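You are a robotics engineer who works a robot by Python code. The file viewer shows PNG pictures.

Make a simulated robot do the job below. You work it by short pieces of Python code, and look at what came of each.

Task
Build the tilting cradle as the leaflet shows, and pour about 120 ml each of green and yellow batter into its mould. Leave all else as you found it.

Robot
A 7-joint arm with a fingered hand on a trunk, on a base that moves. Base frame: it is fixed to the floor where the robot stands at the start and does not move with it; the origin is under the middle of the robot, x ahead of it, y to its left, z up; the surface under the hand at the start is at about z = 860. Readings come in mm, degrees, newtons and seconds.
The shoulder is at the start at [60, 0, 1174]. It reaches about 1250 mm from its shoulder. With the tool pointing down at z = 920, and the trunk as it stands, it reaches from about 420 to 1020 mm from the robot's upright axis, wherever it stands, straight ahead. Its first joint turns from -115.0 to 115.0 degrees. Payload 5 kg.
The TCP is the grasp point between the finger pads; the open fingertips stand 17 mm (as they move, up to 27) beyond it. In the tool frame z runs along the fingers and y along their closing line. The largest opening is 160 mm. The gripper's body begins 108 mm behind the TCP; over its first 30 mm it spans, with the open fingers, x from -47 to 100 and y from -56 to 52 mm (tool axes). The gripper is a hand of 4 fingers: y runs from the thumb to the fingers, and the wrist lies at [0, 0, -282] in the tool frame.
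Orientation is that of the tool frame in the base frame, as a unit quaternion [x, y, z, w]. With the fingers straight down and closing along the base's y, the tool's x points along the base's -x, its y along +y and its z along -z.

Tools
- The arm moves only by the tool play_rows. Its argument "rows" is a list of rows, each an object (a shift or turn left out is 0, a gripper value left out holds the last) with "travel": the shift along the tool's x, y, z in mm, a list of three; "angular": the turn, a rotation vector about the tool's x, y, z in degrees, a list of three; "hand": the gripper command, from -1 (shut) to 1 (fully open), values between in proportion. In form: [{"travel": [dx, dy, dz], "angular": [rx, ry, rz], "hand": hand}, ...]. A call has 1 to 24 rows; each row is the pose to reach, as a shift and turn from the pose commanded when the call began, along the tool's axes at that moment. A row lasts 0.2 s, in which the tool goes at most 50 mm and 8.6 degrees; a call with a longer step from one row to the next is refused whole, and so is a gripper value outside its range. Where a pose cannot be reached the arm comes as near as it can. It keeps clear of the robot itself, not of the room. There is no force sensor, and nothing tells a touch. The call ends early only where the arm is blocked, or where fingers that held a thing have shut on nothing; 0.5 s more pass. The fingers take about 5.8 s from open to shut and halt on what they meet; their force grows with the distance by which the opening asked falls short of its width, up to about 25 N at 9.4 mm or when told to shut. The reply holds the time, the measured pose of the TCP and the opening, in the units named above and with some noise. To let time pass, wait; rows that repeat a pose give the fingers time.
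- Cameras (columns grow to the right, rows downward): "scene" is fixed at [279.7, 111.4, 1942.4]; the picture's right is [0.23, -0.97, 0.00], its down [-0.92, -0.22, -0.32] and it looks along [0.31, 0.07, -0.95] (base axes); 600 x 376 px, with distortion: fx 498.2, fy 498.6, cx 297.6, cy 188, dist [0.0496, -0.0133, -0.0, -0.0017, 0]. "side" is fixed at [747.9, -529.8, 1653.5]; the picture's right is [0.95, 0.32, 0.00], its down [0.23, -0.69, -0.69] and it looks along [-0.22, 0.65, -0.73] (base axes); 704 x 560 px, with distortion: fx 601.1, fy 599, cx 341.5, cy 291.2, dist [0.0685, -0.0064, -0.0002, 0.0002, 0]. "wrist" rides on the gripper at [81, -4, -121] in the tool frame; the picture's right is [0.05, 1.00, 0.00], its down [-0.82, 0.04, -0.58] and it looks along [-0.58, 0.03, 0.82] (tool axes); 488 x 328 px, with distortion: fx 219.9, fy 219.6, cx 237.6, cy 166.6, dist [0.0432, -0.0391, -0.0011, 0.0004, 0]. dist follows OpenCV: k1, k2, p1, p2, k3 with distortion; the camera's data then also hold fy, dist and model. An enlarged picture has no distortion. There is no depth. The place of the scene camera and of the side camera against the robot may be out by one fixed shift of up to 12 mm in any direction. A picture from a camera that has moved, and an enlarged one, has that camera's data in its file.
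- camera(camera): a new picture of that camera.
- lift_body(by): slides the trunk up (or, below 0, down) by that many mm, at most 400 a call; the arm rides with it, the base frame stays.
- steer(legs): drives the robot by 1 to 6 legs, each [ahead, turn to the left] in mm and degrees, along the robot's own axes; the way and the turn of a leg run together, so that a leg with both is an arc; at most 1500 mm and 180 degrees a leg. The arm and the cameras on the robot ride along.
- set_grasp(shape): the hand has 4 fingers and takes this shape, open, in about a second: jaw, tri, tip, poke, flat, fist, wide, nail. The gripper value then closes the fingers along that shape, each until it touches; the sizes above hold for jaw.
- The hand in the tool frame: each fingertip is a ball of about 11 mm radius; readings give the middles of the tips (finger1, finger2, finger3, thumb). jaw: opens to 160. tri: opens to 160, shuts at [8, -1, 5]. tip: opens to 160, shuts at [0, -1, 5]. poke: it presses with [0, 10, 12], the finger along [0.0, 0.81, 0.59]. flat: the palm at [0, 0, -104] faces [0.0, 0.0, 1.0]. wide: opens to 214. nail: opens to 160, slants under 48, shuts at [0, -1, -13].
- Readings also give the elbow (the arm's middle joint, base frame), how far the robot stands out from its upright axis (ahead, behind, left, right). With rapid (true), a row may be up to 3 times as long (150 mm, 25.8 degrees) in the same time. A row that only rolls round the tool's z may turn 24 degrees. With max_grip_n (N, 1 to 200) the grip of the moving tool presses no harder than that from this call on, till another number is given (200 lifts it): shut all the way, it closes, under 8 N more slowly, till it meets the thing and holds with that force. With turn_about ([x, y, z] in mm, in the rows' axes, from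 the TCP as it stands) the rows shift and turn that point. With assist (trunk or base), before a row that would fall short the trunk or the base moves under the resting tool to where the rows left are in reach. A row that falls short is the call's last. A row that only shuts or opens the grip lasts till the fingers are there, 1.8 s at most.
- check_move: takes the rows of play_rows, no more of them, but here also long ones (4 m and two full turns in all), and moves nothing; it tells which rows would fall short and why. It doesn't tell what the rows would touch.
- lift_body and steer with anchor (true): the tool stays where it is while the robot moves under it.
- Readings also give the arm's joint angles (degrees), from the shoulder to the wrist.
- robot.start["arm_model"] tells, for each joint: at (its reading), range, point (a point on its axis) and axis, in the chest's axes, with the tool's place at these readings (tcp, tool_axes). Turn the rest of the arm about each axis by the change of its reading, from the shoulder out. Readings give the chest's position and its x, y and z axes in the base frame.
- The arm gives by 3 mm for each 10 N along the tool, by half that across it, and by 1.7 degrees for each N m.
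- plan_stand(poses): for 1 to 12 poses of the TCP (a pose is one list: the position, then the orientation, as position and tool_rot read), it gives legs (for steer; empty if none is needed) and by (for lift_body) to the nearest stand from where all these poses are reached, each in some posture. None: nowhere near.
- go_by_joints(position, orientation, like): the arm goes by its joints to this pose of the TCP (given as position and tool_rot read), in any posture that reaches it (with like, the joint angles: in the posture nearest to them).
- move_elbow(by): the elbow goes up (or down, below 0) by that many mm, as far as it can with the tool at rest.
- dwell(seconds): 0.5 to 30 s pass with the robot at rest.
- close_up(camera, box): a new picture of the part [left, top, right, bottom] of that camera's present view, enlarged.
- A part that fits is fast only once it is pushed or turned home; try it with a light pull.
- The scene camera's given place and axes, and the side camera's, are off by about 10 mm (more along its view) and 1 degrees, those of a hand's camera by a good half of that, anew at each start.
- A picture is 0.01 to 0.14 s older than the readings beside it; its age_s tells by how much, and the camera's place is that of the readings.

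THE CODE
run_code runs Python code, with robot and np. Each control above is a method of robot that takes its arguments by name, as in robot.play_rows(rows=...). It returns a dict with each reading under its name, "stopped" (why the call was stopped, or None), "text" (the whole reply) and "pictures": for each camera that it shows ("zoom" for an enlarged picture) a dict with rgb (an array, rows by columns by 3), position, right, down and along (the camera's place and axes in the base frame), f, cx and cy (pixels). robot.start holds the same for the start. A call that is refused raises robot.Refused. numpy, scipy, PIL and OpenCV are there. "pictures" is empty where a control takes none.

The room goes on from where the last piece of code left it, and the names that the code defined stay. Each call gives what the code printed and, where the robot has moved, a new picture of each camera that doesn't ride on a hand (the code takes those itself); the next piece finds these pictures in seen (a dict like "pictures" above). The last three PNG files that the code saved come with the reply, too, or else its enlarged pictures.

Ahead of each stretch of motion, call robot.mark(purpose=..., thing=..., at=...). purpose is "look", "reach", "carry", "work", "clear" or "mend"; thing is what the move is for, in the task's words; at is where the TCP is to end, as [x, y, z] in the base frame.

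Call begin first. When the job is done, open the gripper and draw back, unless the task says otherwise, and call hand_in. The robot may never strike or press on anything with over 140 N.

Request:
begin()

```text
The code runs in /workdir/runs/start0.
t: 0.0
position: [678.6, -180.8, 1071.4]
tool_rot: [0.0, 1.0, 0.0, 0.0]
gripper_width: 160.2
shape: jaw
fingertips: [[30.2, 90.1, 6.7], [0.3, 90.4, 6.4], [-29.1, 89.7, 6.8], [0.6, -91.9, 3.9]]
joint angles: [34.2, 27.4, 23.1, 102.7, -13.1, 52.6, -95.5]
elbow: [287.6, -132.2, 1599.7]
trunk travel left (down, up): [-529.0, 461.0]
robot x, y, heading: [-0.2, -2.1, -0.0]
stands out: [734.0, 310.0, 350.0, 350.0]
chest position: [0.3, -0.3, 1174.9]
chest axes: [[1.0, 0.0, -0.0001], [0.0, 1.0, 0.0], [0.0001, 0.0, 1.0]]
at 0 s; pictures: scene, side
```

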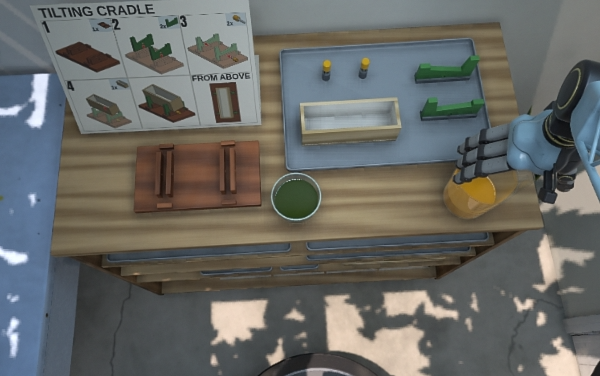

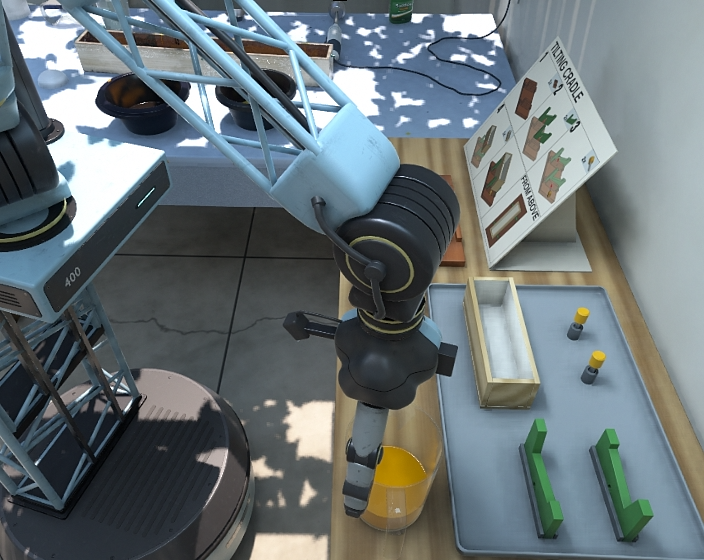

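```python
from PIL import Image
import cv2
print(robot.start.keys())
print(robot.start['arm_model'])
def save(p,n): Image.fromarray(np.array(p['rgb'],dtype=np.uint8)).save(n)
r=robot.close_up(camera='scene',box=[30,0,270,140]); print(r['text']); save(r['pictures']['zoom'],'a.png'); print({k:v for k,v in r['pictures']['zoom'].items() if k!='rgb'}, r['pictures']['zoom']['rgb'].shape)
r=robot.close_up(camera='scene',box=[270,25,500,180]); save(r['pictures']['zoom'],'b.png')
r=robot.close_up(camera='scene',box=[120,125,330,235]); save(r['pictures']['zoom'],'c.png')
```

```text
dict_keys(['stopped', 'text', 't', 'position', 'tool_rot', 'gripper_width', 'shape', 'fingertips', 'joint angles', 'elbow', 'trunk travel left (down, up)', 'robot x, y, heading', 'stands out', 'chest position', 'chest axes', 'pictures', 'arm_model'])
{'at': [34.23, 27.4, 23.1, 102.66, -13.08, 52.56, -95.45], 'range': [[-112.0, 112.0], [-18.0, 155.0], [-147.0, 147.0], [2.0, 147.0], [-164.0, 164.0], [-115.0, 115.0], [-172.0, 172.0]], 'point': [[59.9, 0.0, -99.9], [59.9, 0.0, 0.1], [116.9, -38.7, 133.0], [288.5, -135.0, 425.0], [429.6, -158.3, 368.8], [677.4, -181.8, 178.4], [677.4, -181.7, 108.4]], 'axis': [[0.0001, 0.0, -1.0], [0.5625, 0.8268, 0.0], [0.3805, -0.2589, 0.8878], [0.2295, 0.9564, 0.1806], [0.7907, -0.075, -0.6077], [0.0951, 0.9955, 0.0008], [0.0005, 0.0008, -1.0]], 'slides': [False, False, False, False, False, False, False], 'tcp': [677.5, -181.6, -103.3], 'tool_axes': [[-1.0, 0.0, -0.0005], [0.0, 1.0, 0.0008], [0.0005, 0.0008, -1.0]]}
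2.54 times; it has an f, cx and cy of its own
{'position': array([ 279.7,  111.4, 1942.4]), 'right': array([ 0.235, -0.972,  0.   ]), 'down': array([-0.9213, -0.2227, -0.3187]), 'along': array([ 0.3097,  0.0749, -0.9479]), 'f': 1265.9, 'cx': 669.3, 'cy': 479.1, 'age_s': 0.094} (377, 600, 3)
at 0 s; pictures: a.png, b.png, c.png
```

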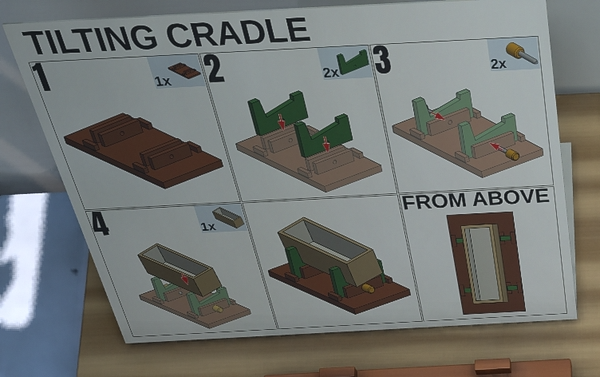

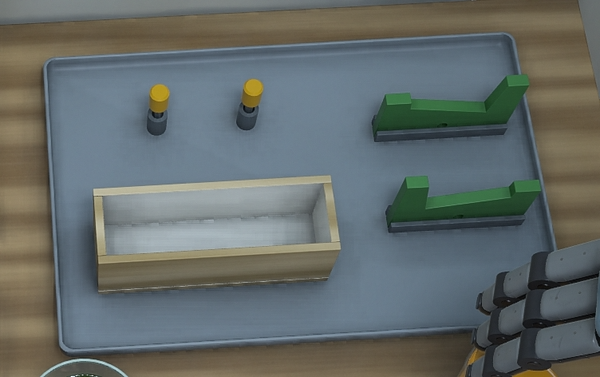

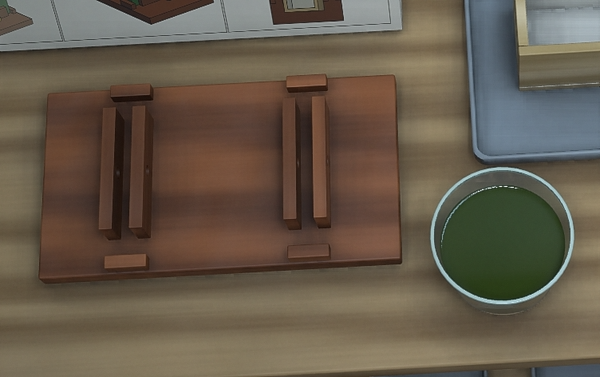

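```python
def cu(cam,box,n=None,scale=1):
    r=robot.close_up(camera=cam,box=box); p=r['pictures']['zoom']
    if n:
        im=Image.fromarray(np.array(p['rgb'],dtype=np.uint8))
        if scale!=1: im=im.resize((int(im.width*scale),int(im.height*scale)),Image.BICUBIC)
        im.save(n)
    return p
cu('scene',[112,15,192,80],'a.png',2)
cu('scene',[175,10,255,75],'b.png',2)
cu('scene',[60,75,200,135],'c.png',2)
```

```text
at 0 s; pictures: a.png, b.png, c.png
```

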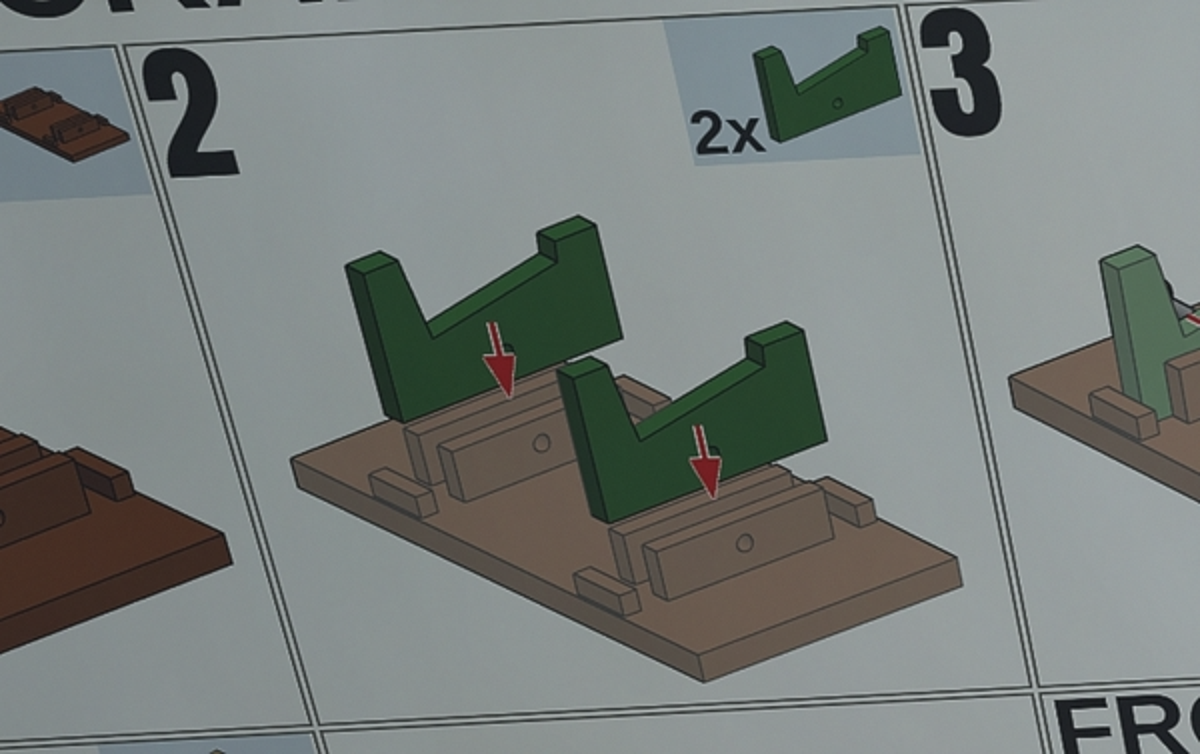

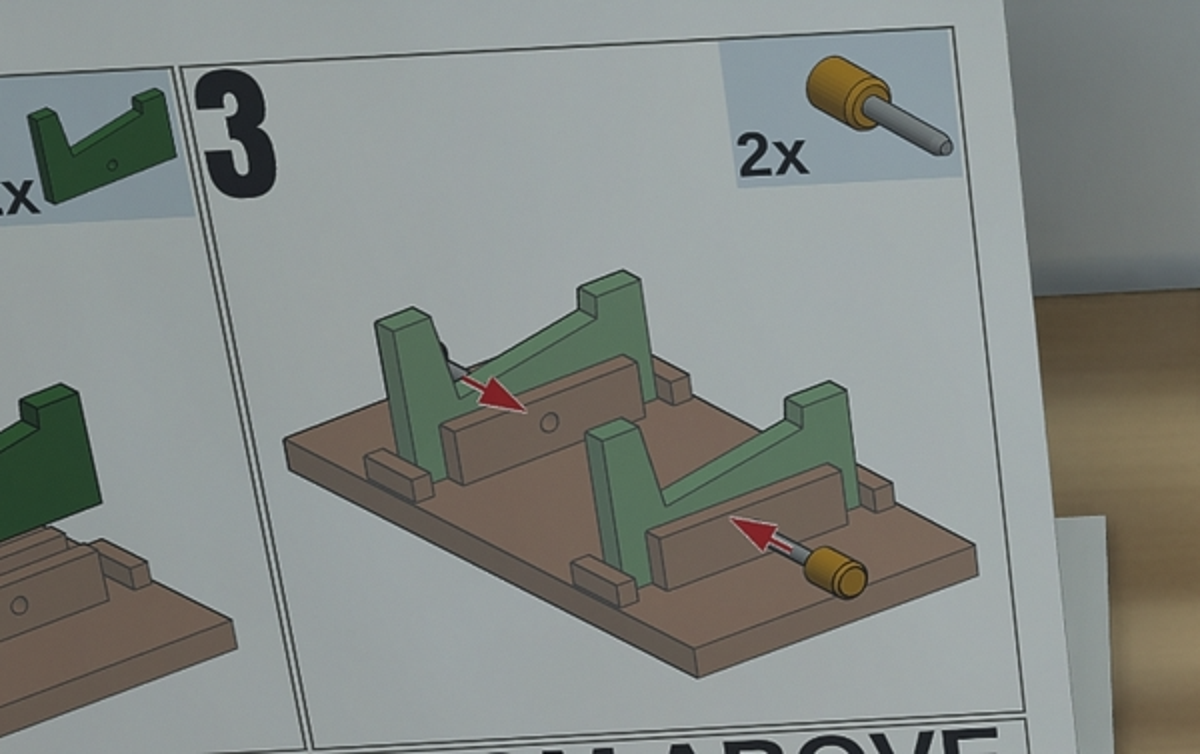

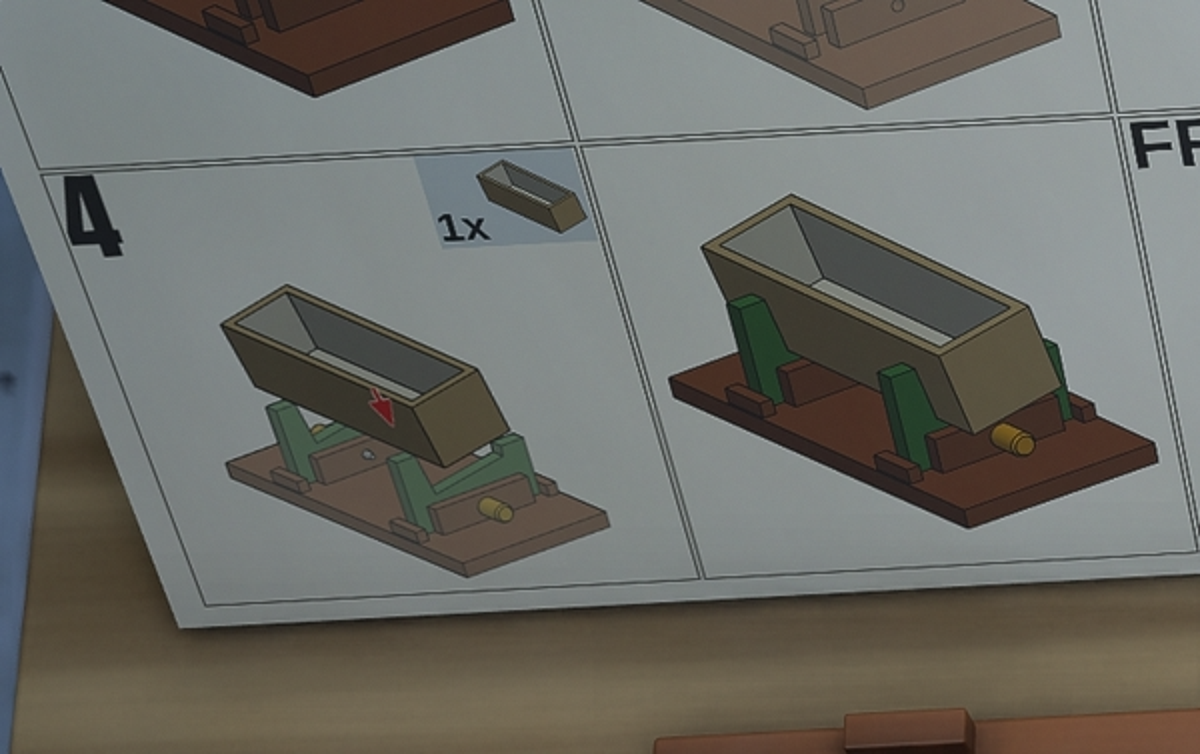

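```python
cu('scene',[185,68,265,130],'a.png',2)
cu('scene',[405,48,495,128],'b.png',2)
cu('side',[500,405,680,555],'c.png',1.7)
```

```text
at 0 s; pictures: a.png, b.png, c.png
```

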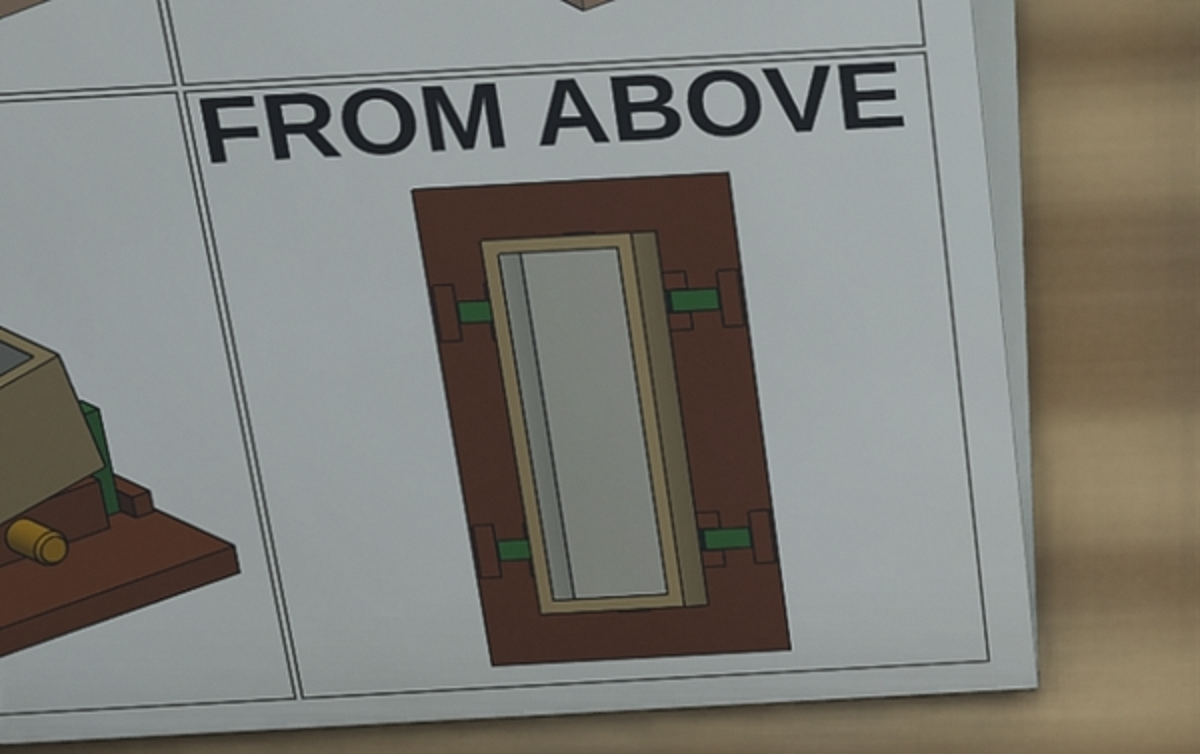

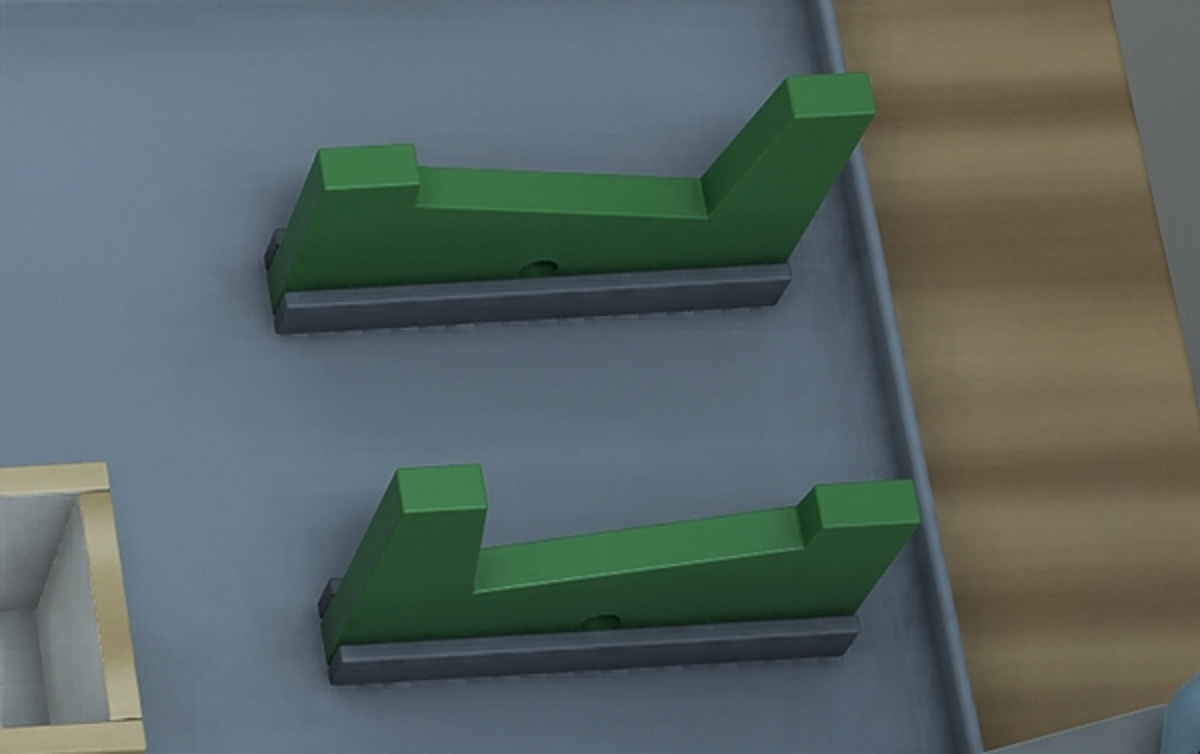

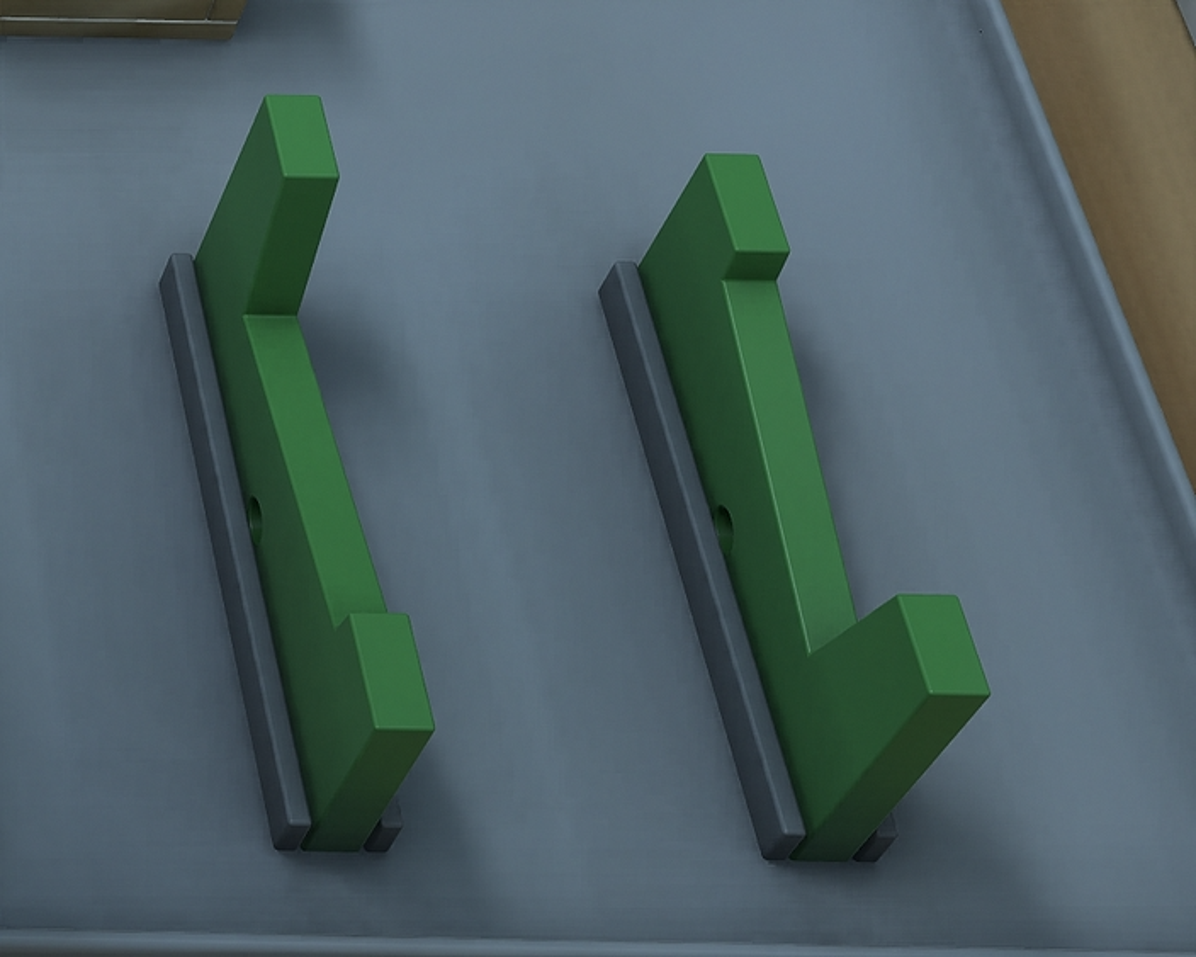

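```python
cu('side',[530,295,640,395],'a.png',1.5)
cu('side',[440,265,580,415],'b.png',1.5)
cu('side',[330,395,470,545],'c.png',1.5)
```

```text
at 0 s; pictures: a.png, b.png, c.png
```

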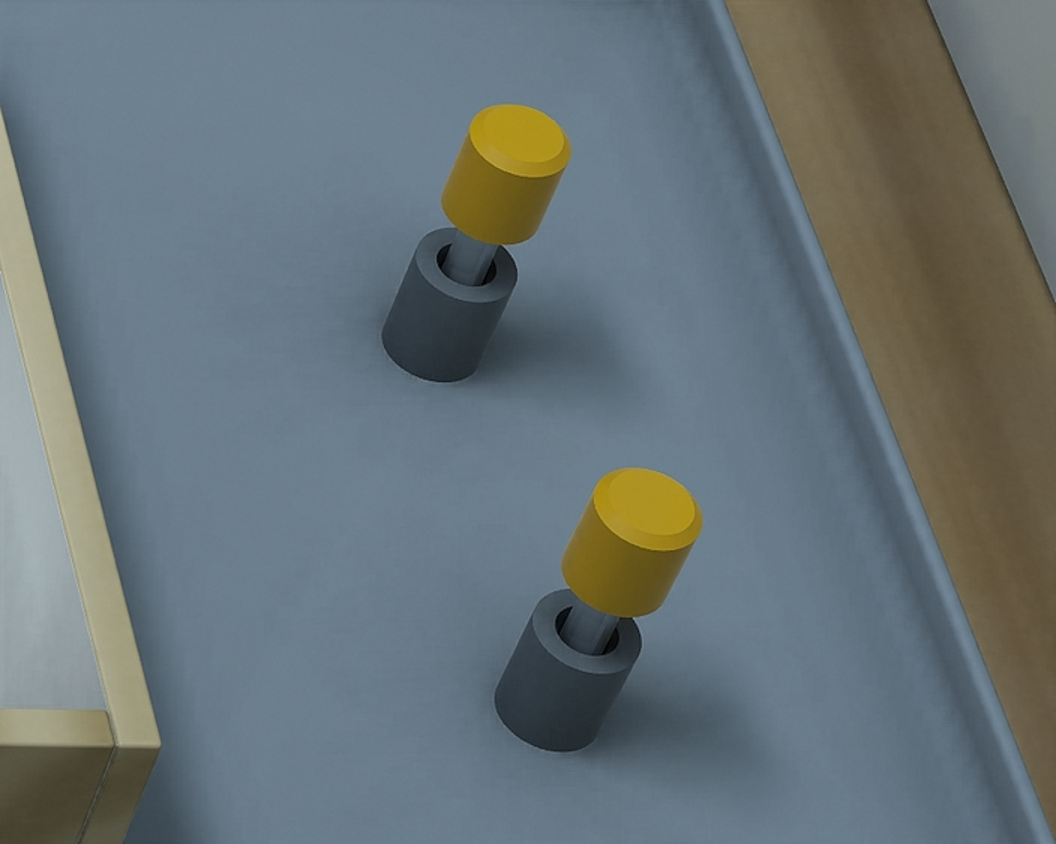

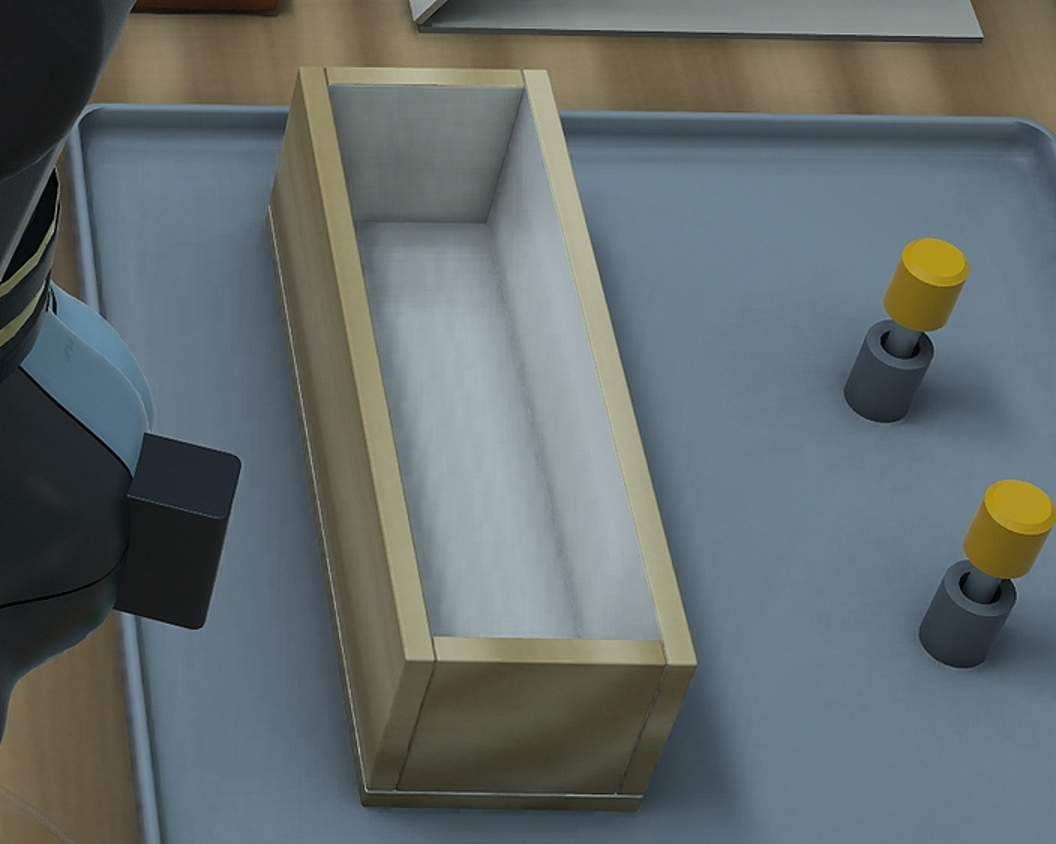

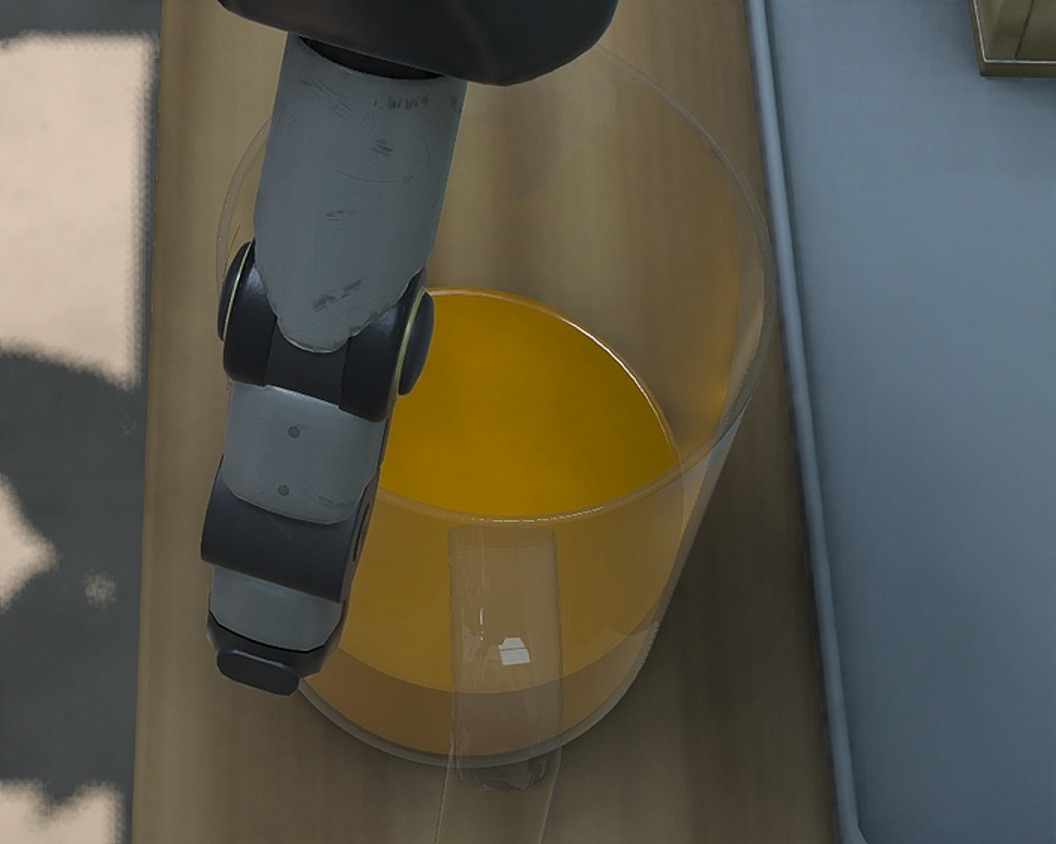

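```python
r=robot.camera(camera='wrist'); w0=r['pictures']['wrist']; print(r['text']); print({k:v for k,v in w0.items() if k!='rgb'})
Image.fromarray(np.array(w0['rgb'],dtype=np.uint8)).resize((976,656),Image.BICUBIC).save('a.png')
cu('scene',[425,130,555,235],'b.png',2)
cu('scene',[255,165,340,230],'c.png',2)
for c in ['scene','side']: print({k:v for k,v in robot.start['pictures'][c].items() if k!='rgb'})
```

```text
taken
{'position': array([ 595.2, -186.1, 1191.9]), 'right': array([-0.0511,  0.9987,  0.0023]), 'down': array([0.8139, 0.0403, 0.5796]), 'along': array([ 0.5788,  0.0315, -0.8149]), 'f': 219.9, 'cx': 237.6, 'cy': 166.6, 'fy': 219.6, 'dist': array([ 0.0432, -0.0391, -0.0011,  0.0004,  0.    ]), 'model': 'radial', 'age_s': 0.088}
{'position': array([ 279.7,  111.4, 1942.4]), 'right': array([ 0.235, -0.972,  0.   ]), 'down': array([-0.9213, -0.2227, -0.3187]), 'along': array([ 0.3097,  0.0749, -0.9479]), 'f': 498.2, 'cx': 297.6, 'cy': 188.0, 'fy': 498.6, 'dist': array([ 0.0496, -0.0133, -0.    , -0.0017,  0.    ]), 'model': 'radial', 'age_s': 0.094}
{'position': array([ 747.9, -529.8, 1653.5]), 'right': array([0.9465, 0.3228, 0.    ]), 'down': array([ 0.2342, -0.6866, -0.6883]), 'along': array([-0.2222,  0.6514, -0.7254]), 'f': 601.1, 'cx': 341.5, 'cy': 291.2, 'fy': 599.0, 'dist': array([ 0.0685, -0.0064, -0.0002,  0.0002,  0.    ]), 'model': 'radial', 'age_s': 0.102}
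at 0 s; pictures: a.png, b.png, c.png
```

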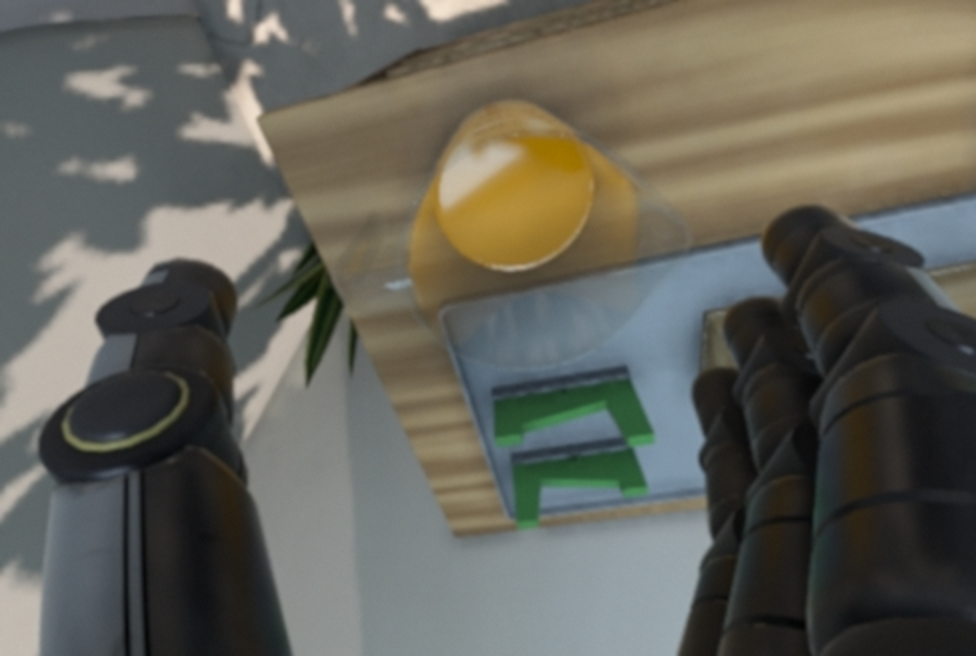

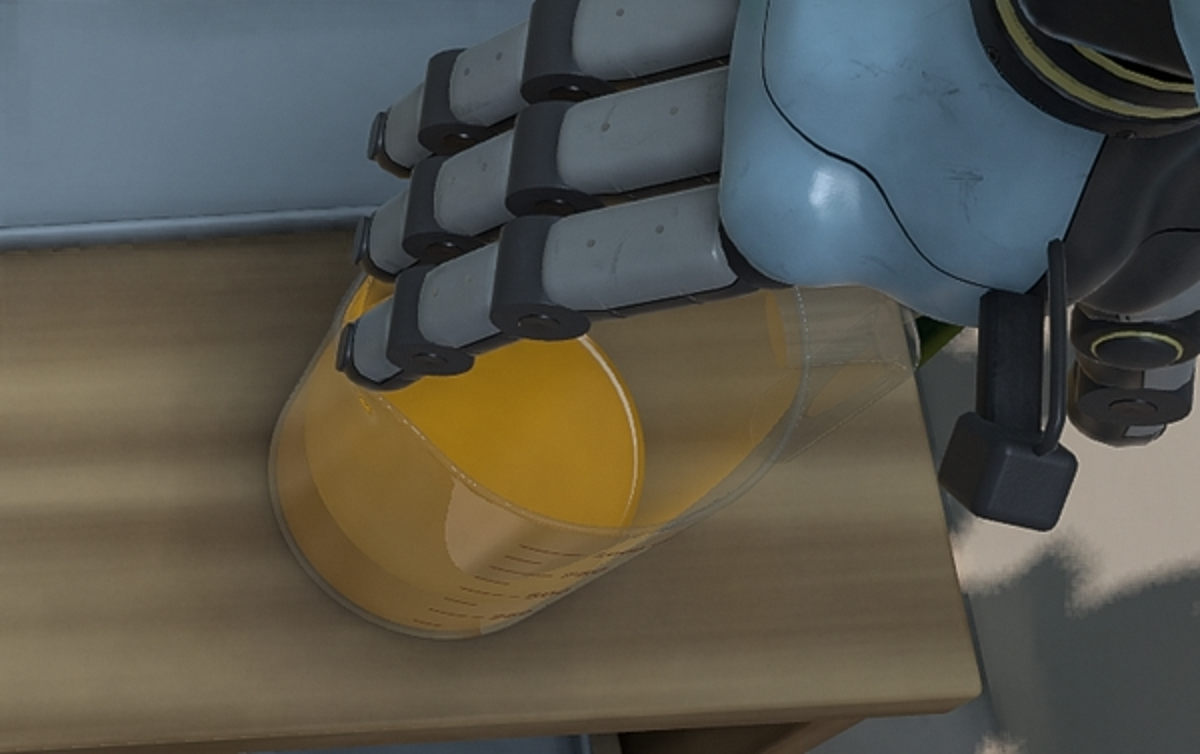

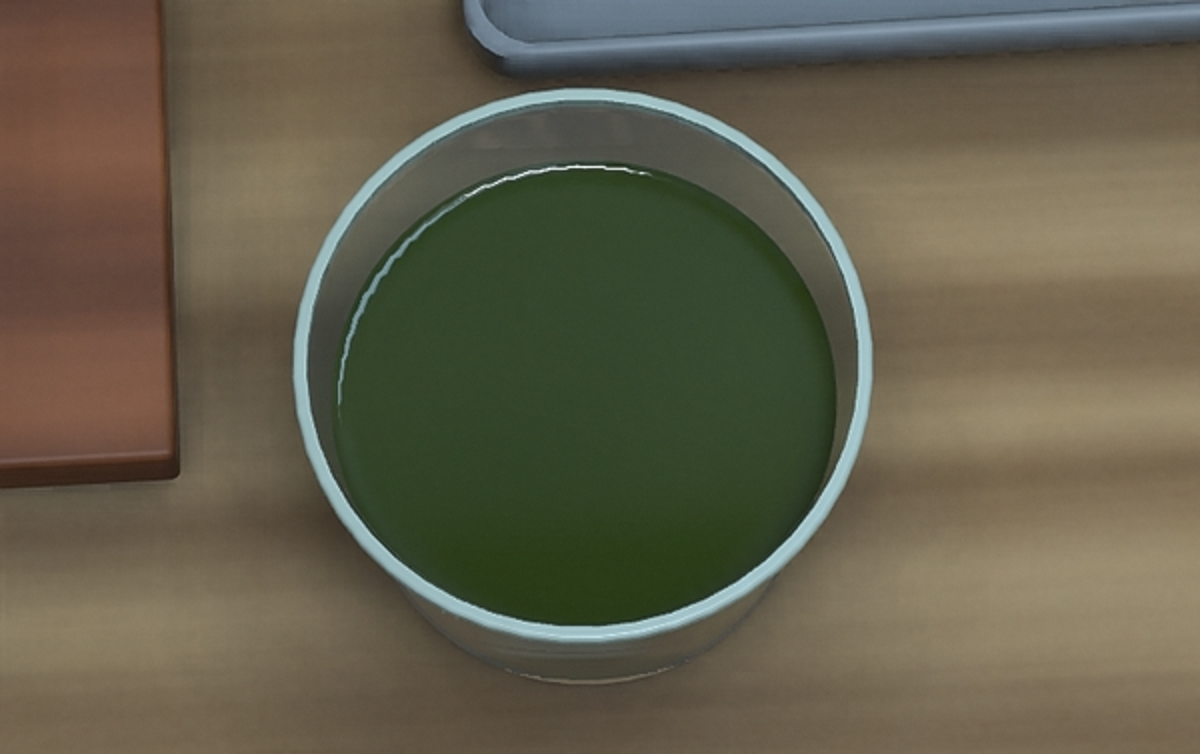

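```python
from scipy.spatial.transform import Rotation as Rot, Slerp
from scipy.optimize import least_squares
np.set_printoptions(precision=2,suppress=True,linewidth=160)
for i in range(6):
    r=robot.camera(camera='wrist'); p=r['pictures']['wrist']; print(r.keys() if i==0 else '',p['position'],np.round(p['along']*1000,1),np.round(p['right']*1000,1))
p=cu('wrist',[225,165,345,275],'a.png',2.4); print({k:v for k,v in p.items() if k!='rgb'},p['rgb'].shape)
p=cu('wrist',[150,35,360,195],'b.png',2.4); print({k:v for k,v in p.items() if k!='rgb'},p['rgb'].shape)
print([m for m in dir(robot) if not m.startswith('_')])
```

```text
dict_keys(['stopped', 'text', 'taken', 'pictures']) [ 595.2 -186.1 1191.9] [ 578.8   31.5 -814.9] [-51.1 998.7   2.3]
 [ 595.2 -186.1 1191.9] [ 578.8   31.5 -814.9] [-51.1 998.7   2.3]
 [ 595.2 -186.1 1191.9] [ 578.8   31.5 -814.9] [-51.1 998.7   2.3]
 [ 595.2 -186.1 1191.9] [ 578.8   31.5 -814.9] [-51.1 998.7   2.3]
 [ 595.2 -186.1 1191.9] [ 578.8   31.5 -814.9] [-51.1 998.7   2.3]
 [ 595.2 -186.1 1191.9] [ 578.8   31.5 -814.9] [-51.1 998.7   2.3]
{'position': array([ 595.2, -186.1, 1191.9]), 'right': array([-0.05,  1.  ,  0.  ]), 'down': array([0.81, 0.04, 0.58]), 'along': array([ 0.58,  0.03, -0.81]), 'f': 658.2, 'cx': 103.4, 'cy': 4.6, 'age_s': 0.088} (327, 488, 3)
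{'position': array([ 595.2, -186.1, 1191.9]), 'right': array([-0.05,  1.  ,  0.  ]), 'down': array([0.81, 0.04, 0.58]), 'along': array([ 0.58,  0.03, -0.81]), 'f': 454.2, 'cx': 208.7, 'cy': 268.7, 'age_s': 0.088} (327, 488, 3)
['Refused', 'start']
at 0 s; pictures: a.png, b.png
```

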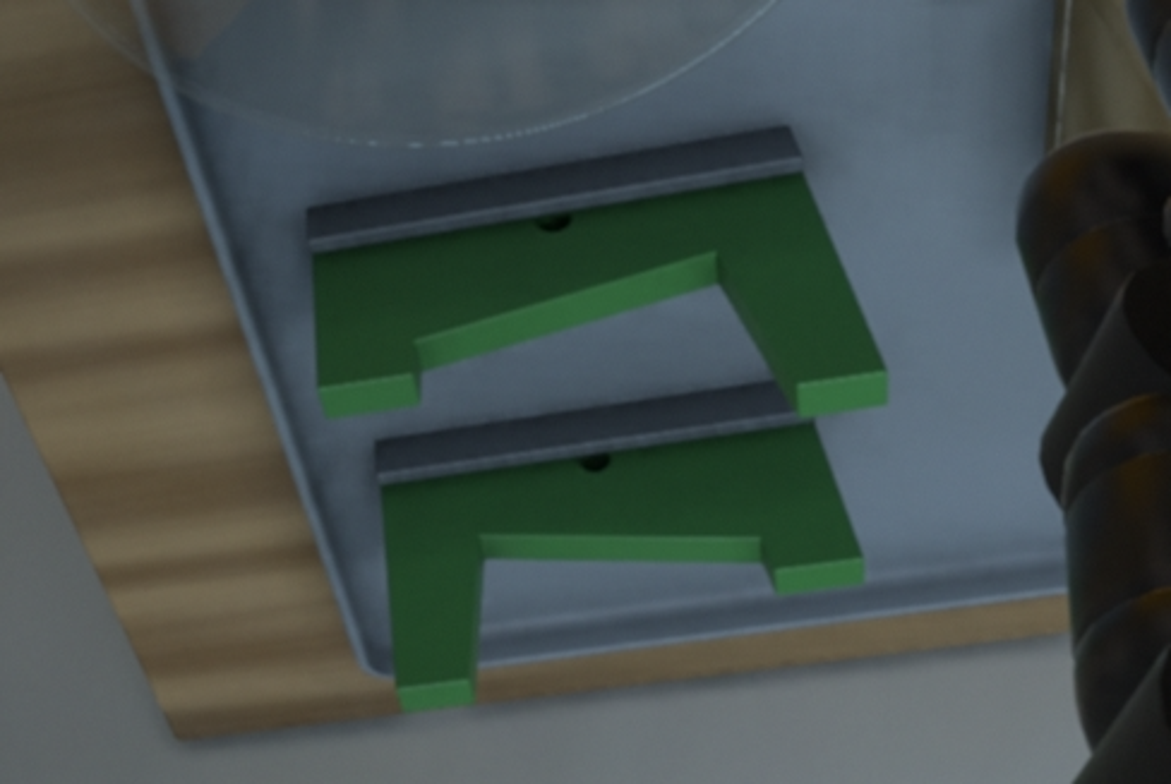

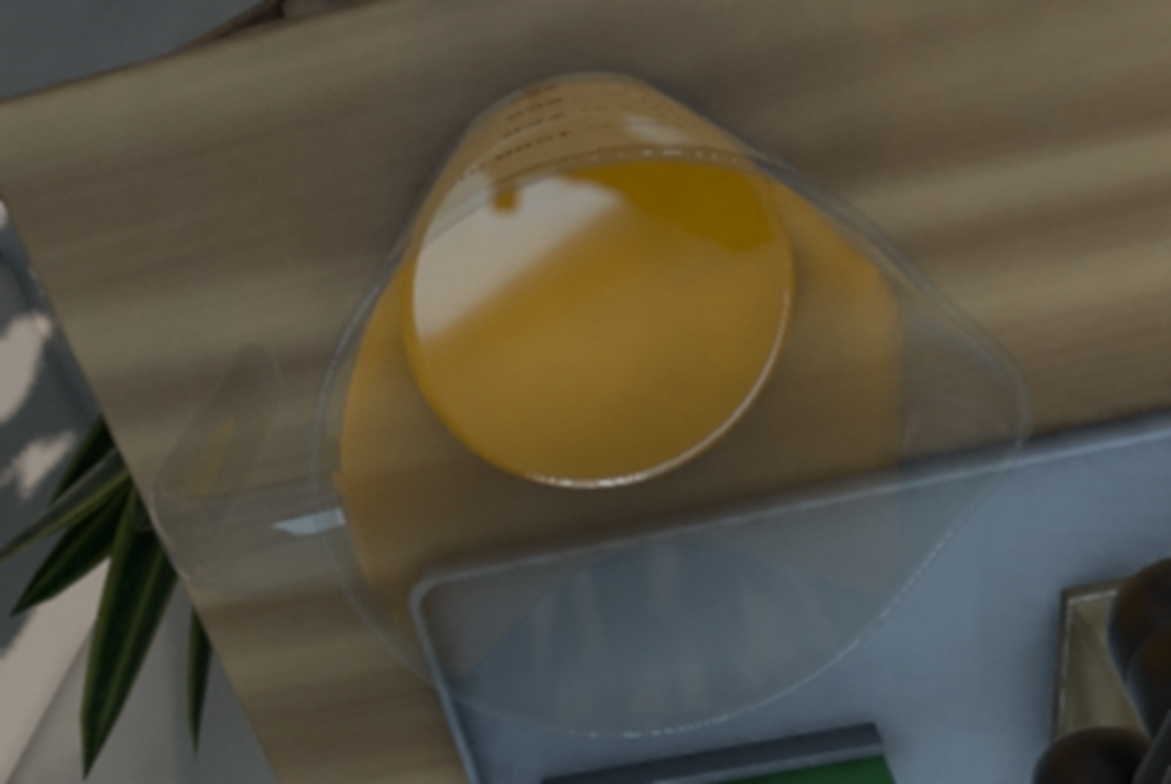

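```python
Z={}
Z['sc_sup']=cu('scene',[405,48,495,128]); Z['sd_sup']=cu('side',[500,405,680,555]); Z['w0_sup']=cu('wrist',[225,165,345,275])
Z['sd_pin']=cu('side',[530,295,640,395]); Z['sd_mould']=cu('side',[440,265,580,415])
Z['sc_jug0']=cu('scene',[425,130,555,235]); Z['sc_cup']=cu('scene',[255,165,340,230]); Z['sd_jug0']=cu('side',[330,395,470,545]); Z['w0_jug']=cu('wrist',[150,35,360,195])
Z['sc_mould']=cu('scene',[285,55,415,150],'a.png',2)
Z['sc_bL']=cu('scene',[115,138,215,216],'b.png',2)
Z['sc_bR']=cu('scene',[180,136,280,212],'c.png',2)
```

```text
at 0 s; pictures: a.png, b.png, c.png
```

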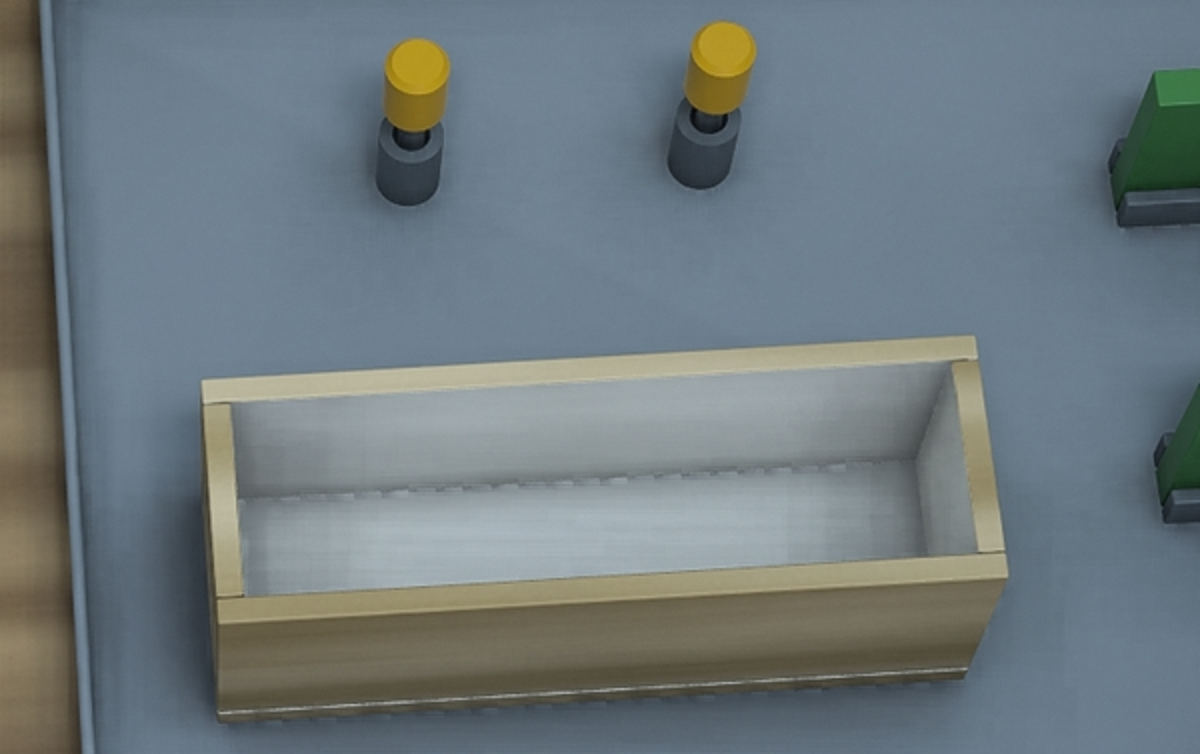

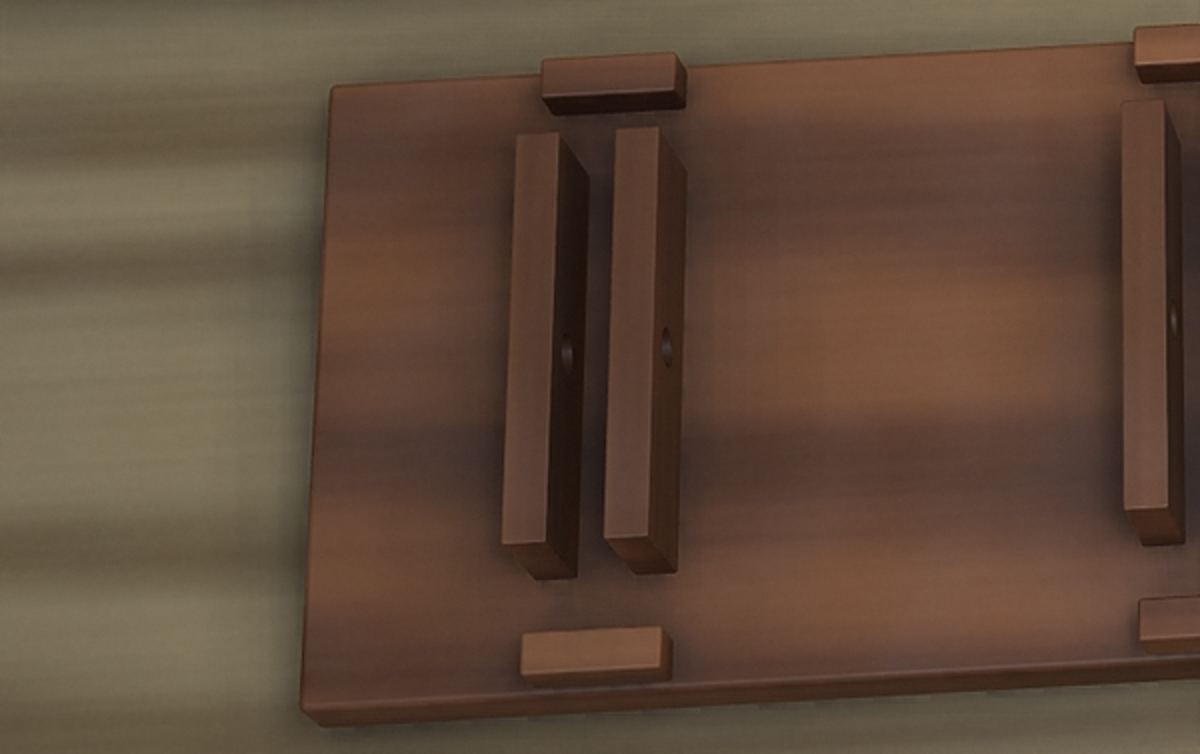

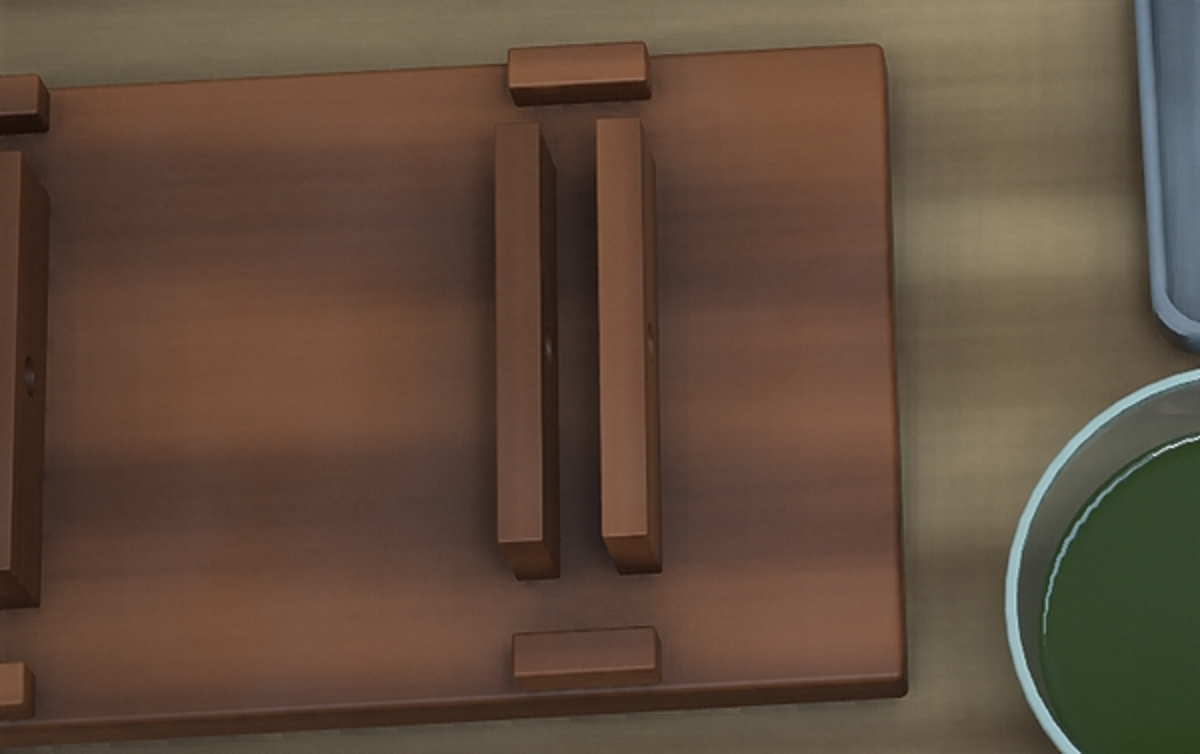

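```python
Z['sd_leaf']=cu('side',[420,25,640,285],'a.png',1.7)
Z['sd_hand0']=cu('side',[270,290,480,525],'b.png',1.7)
Z['sc_leaf']=cu('scene',[30,0,270,140],'c.png',2)
```

```text
at 0 s; pictures: a.png, b.png, c.png
```

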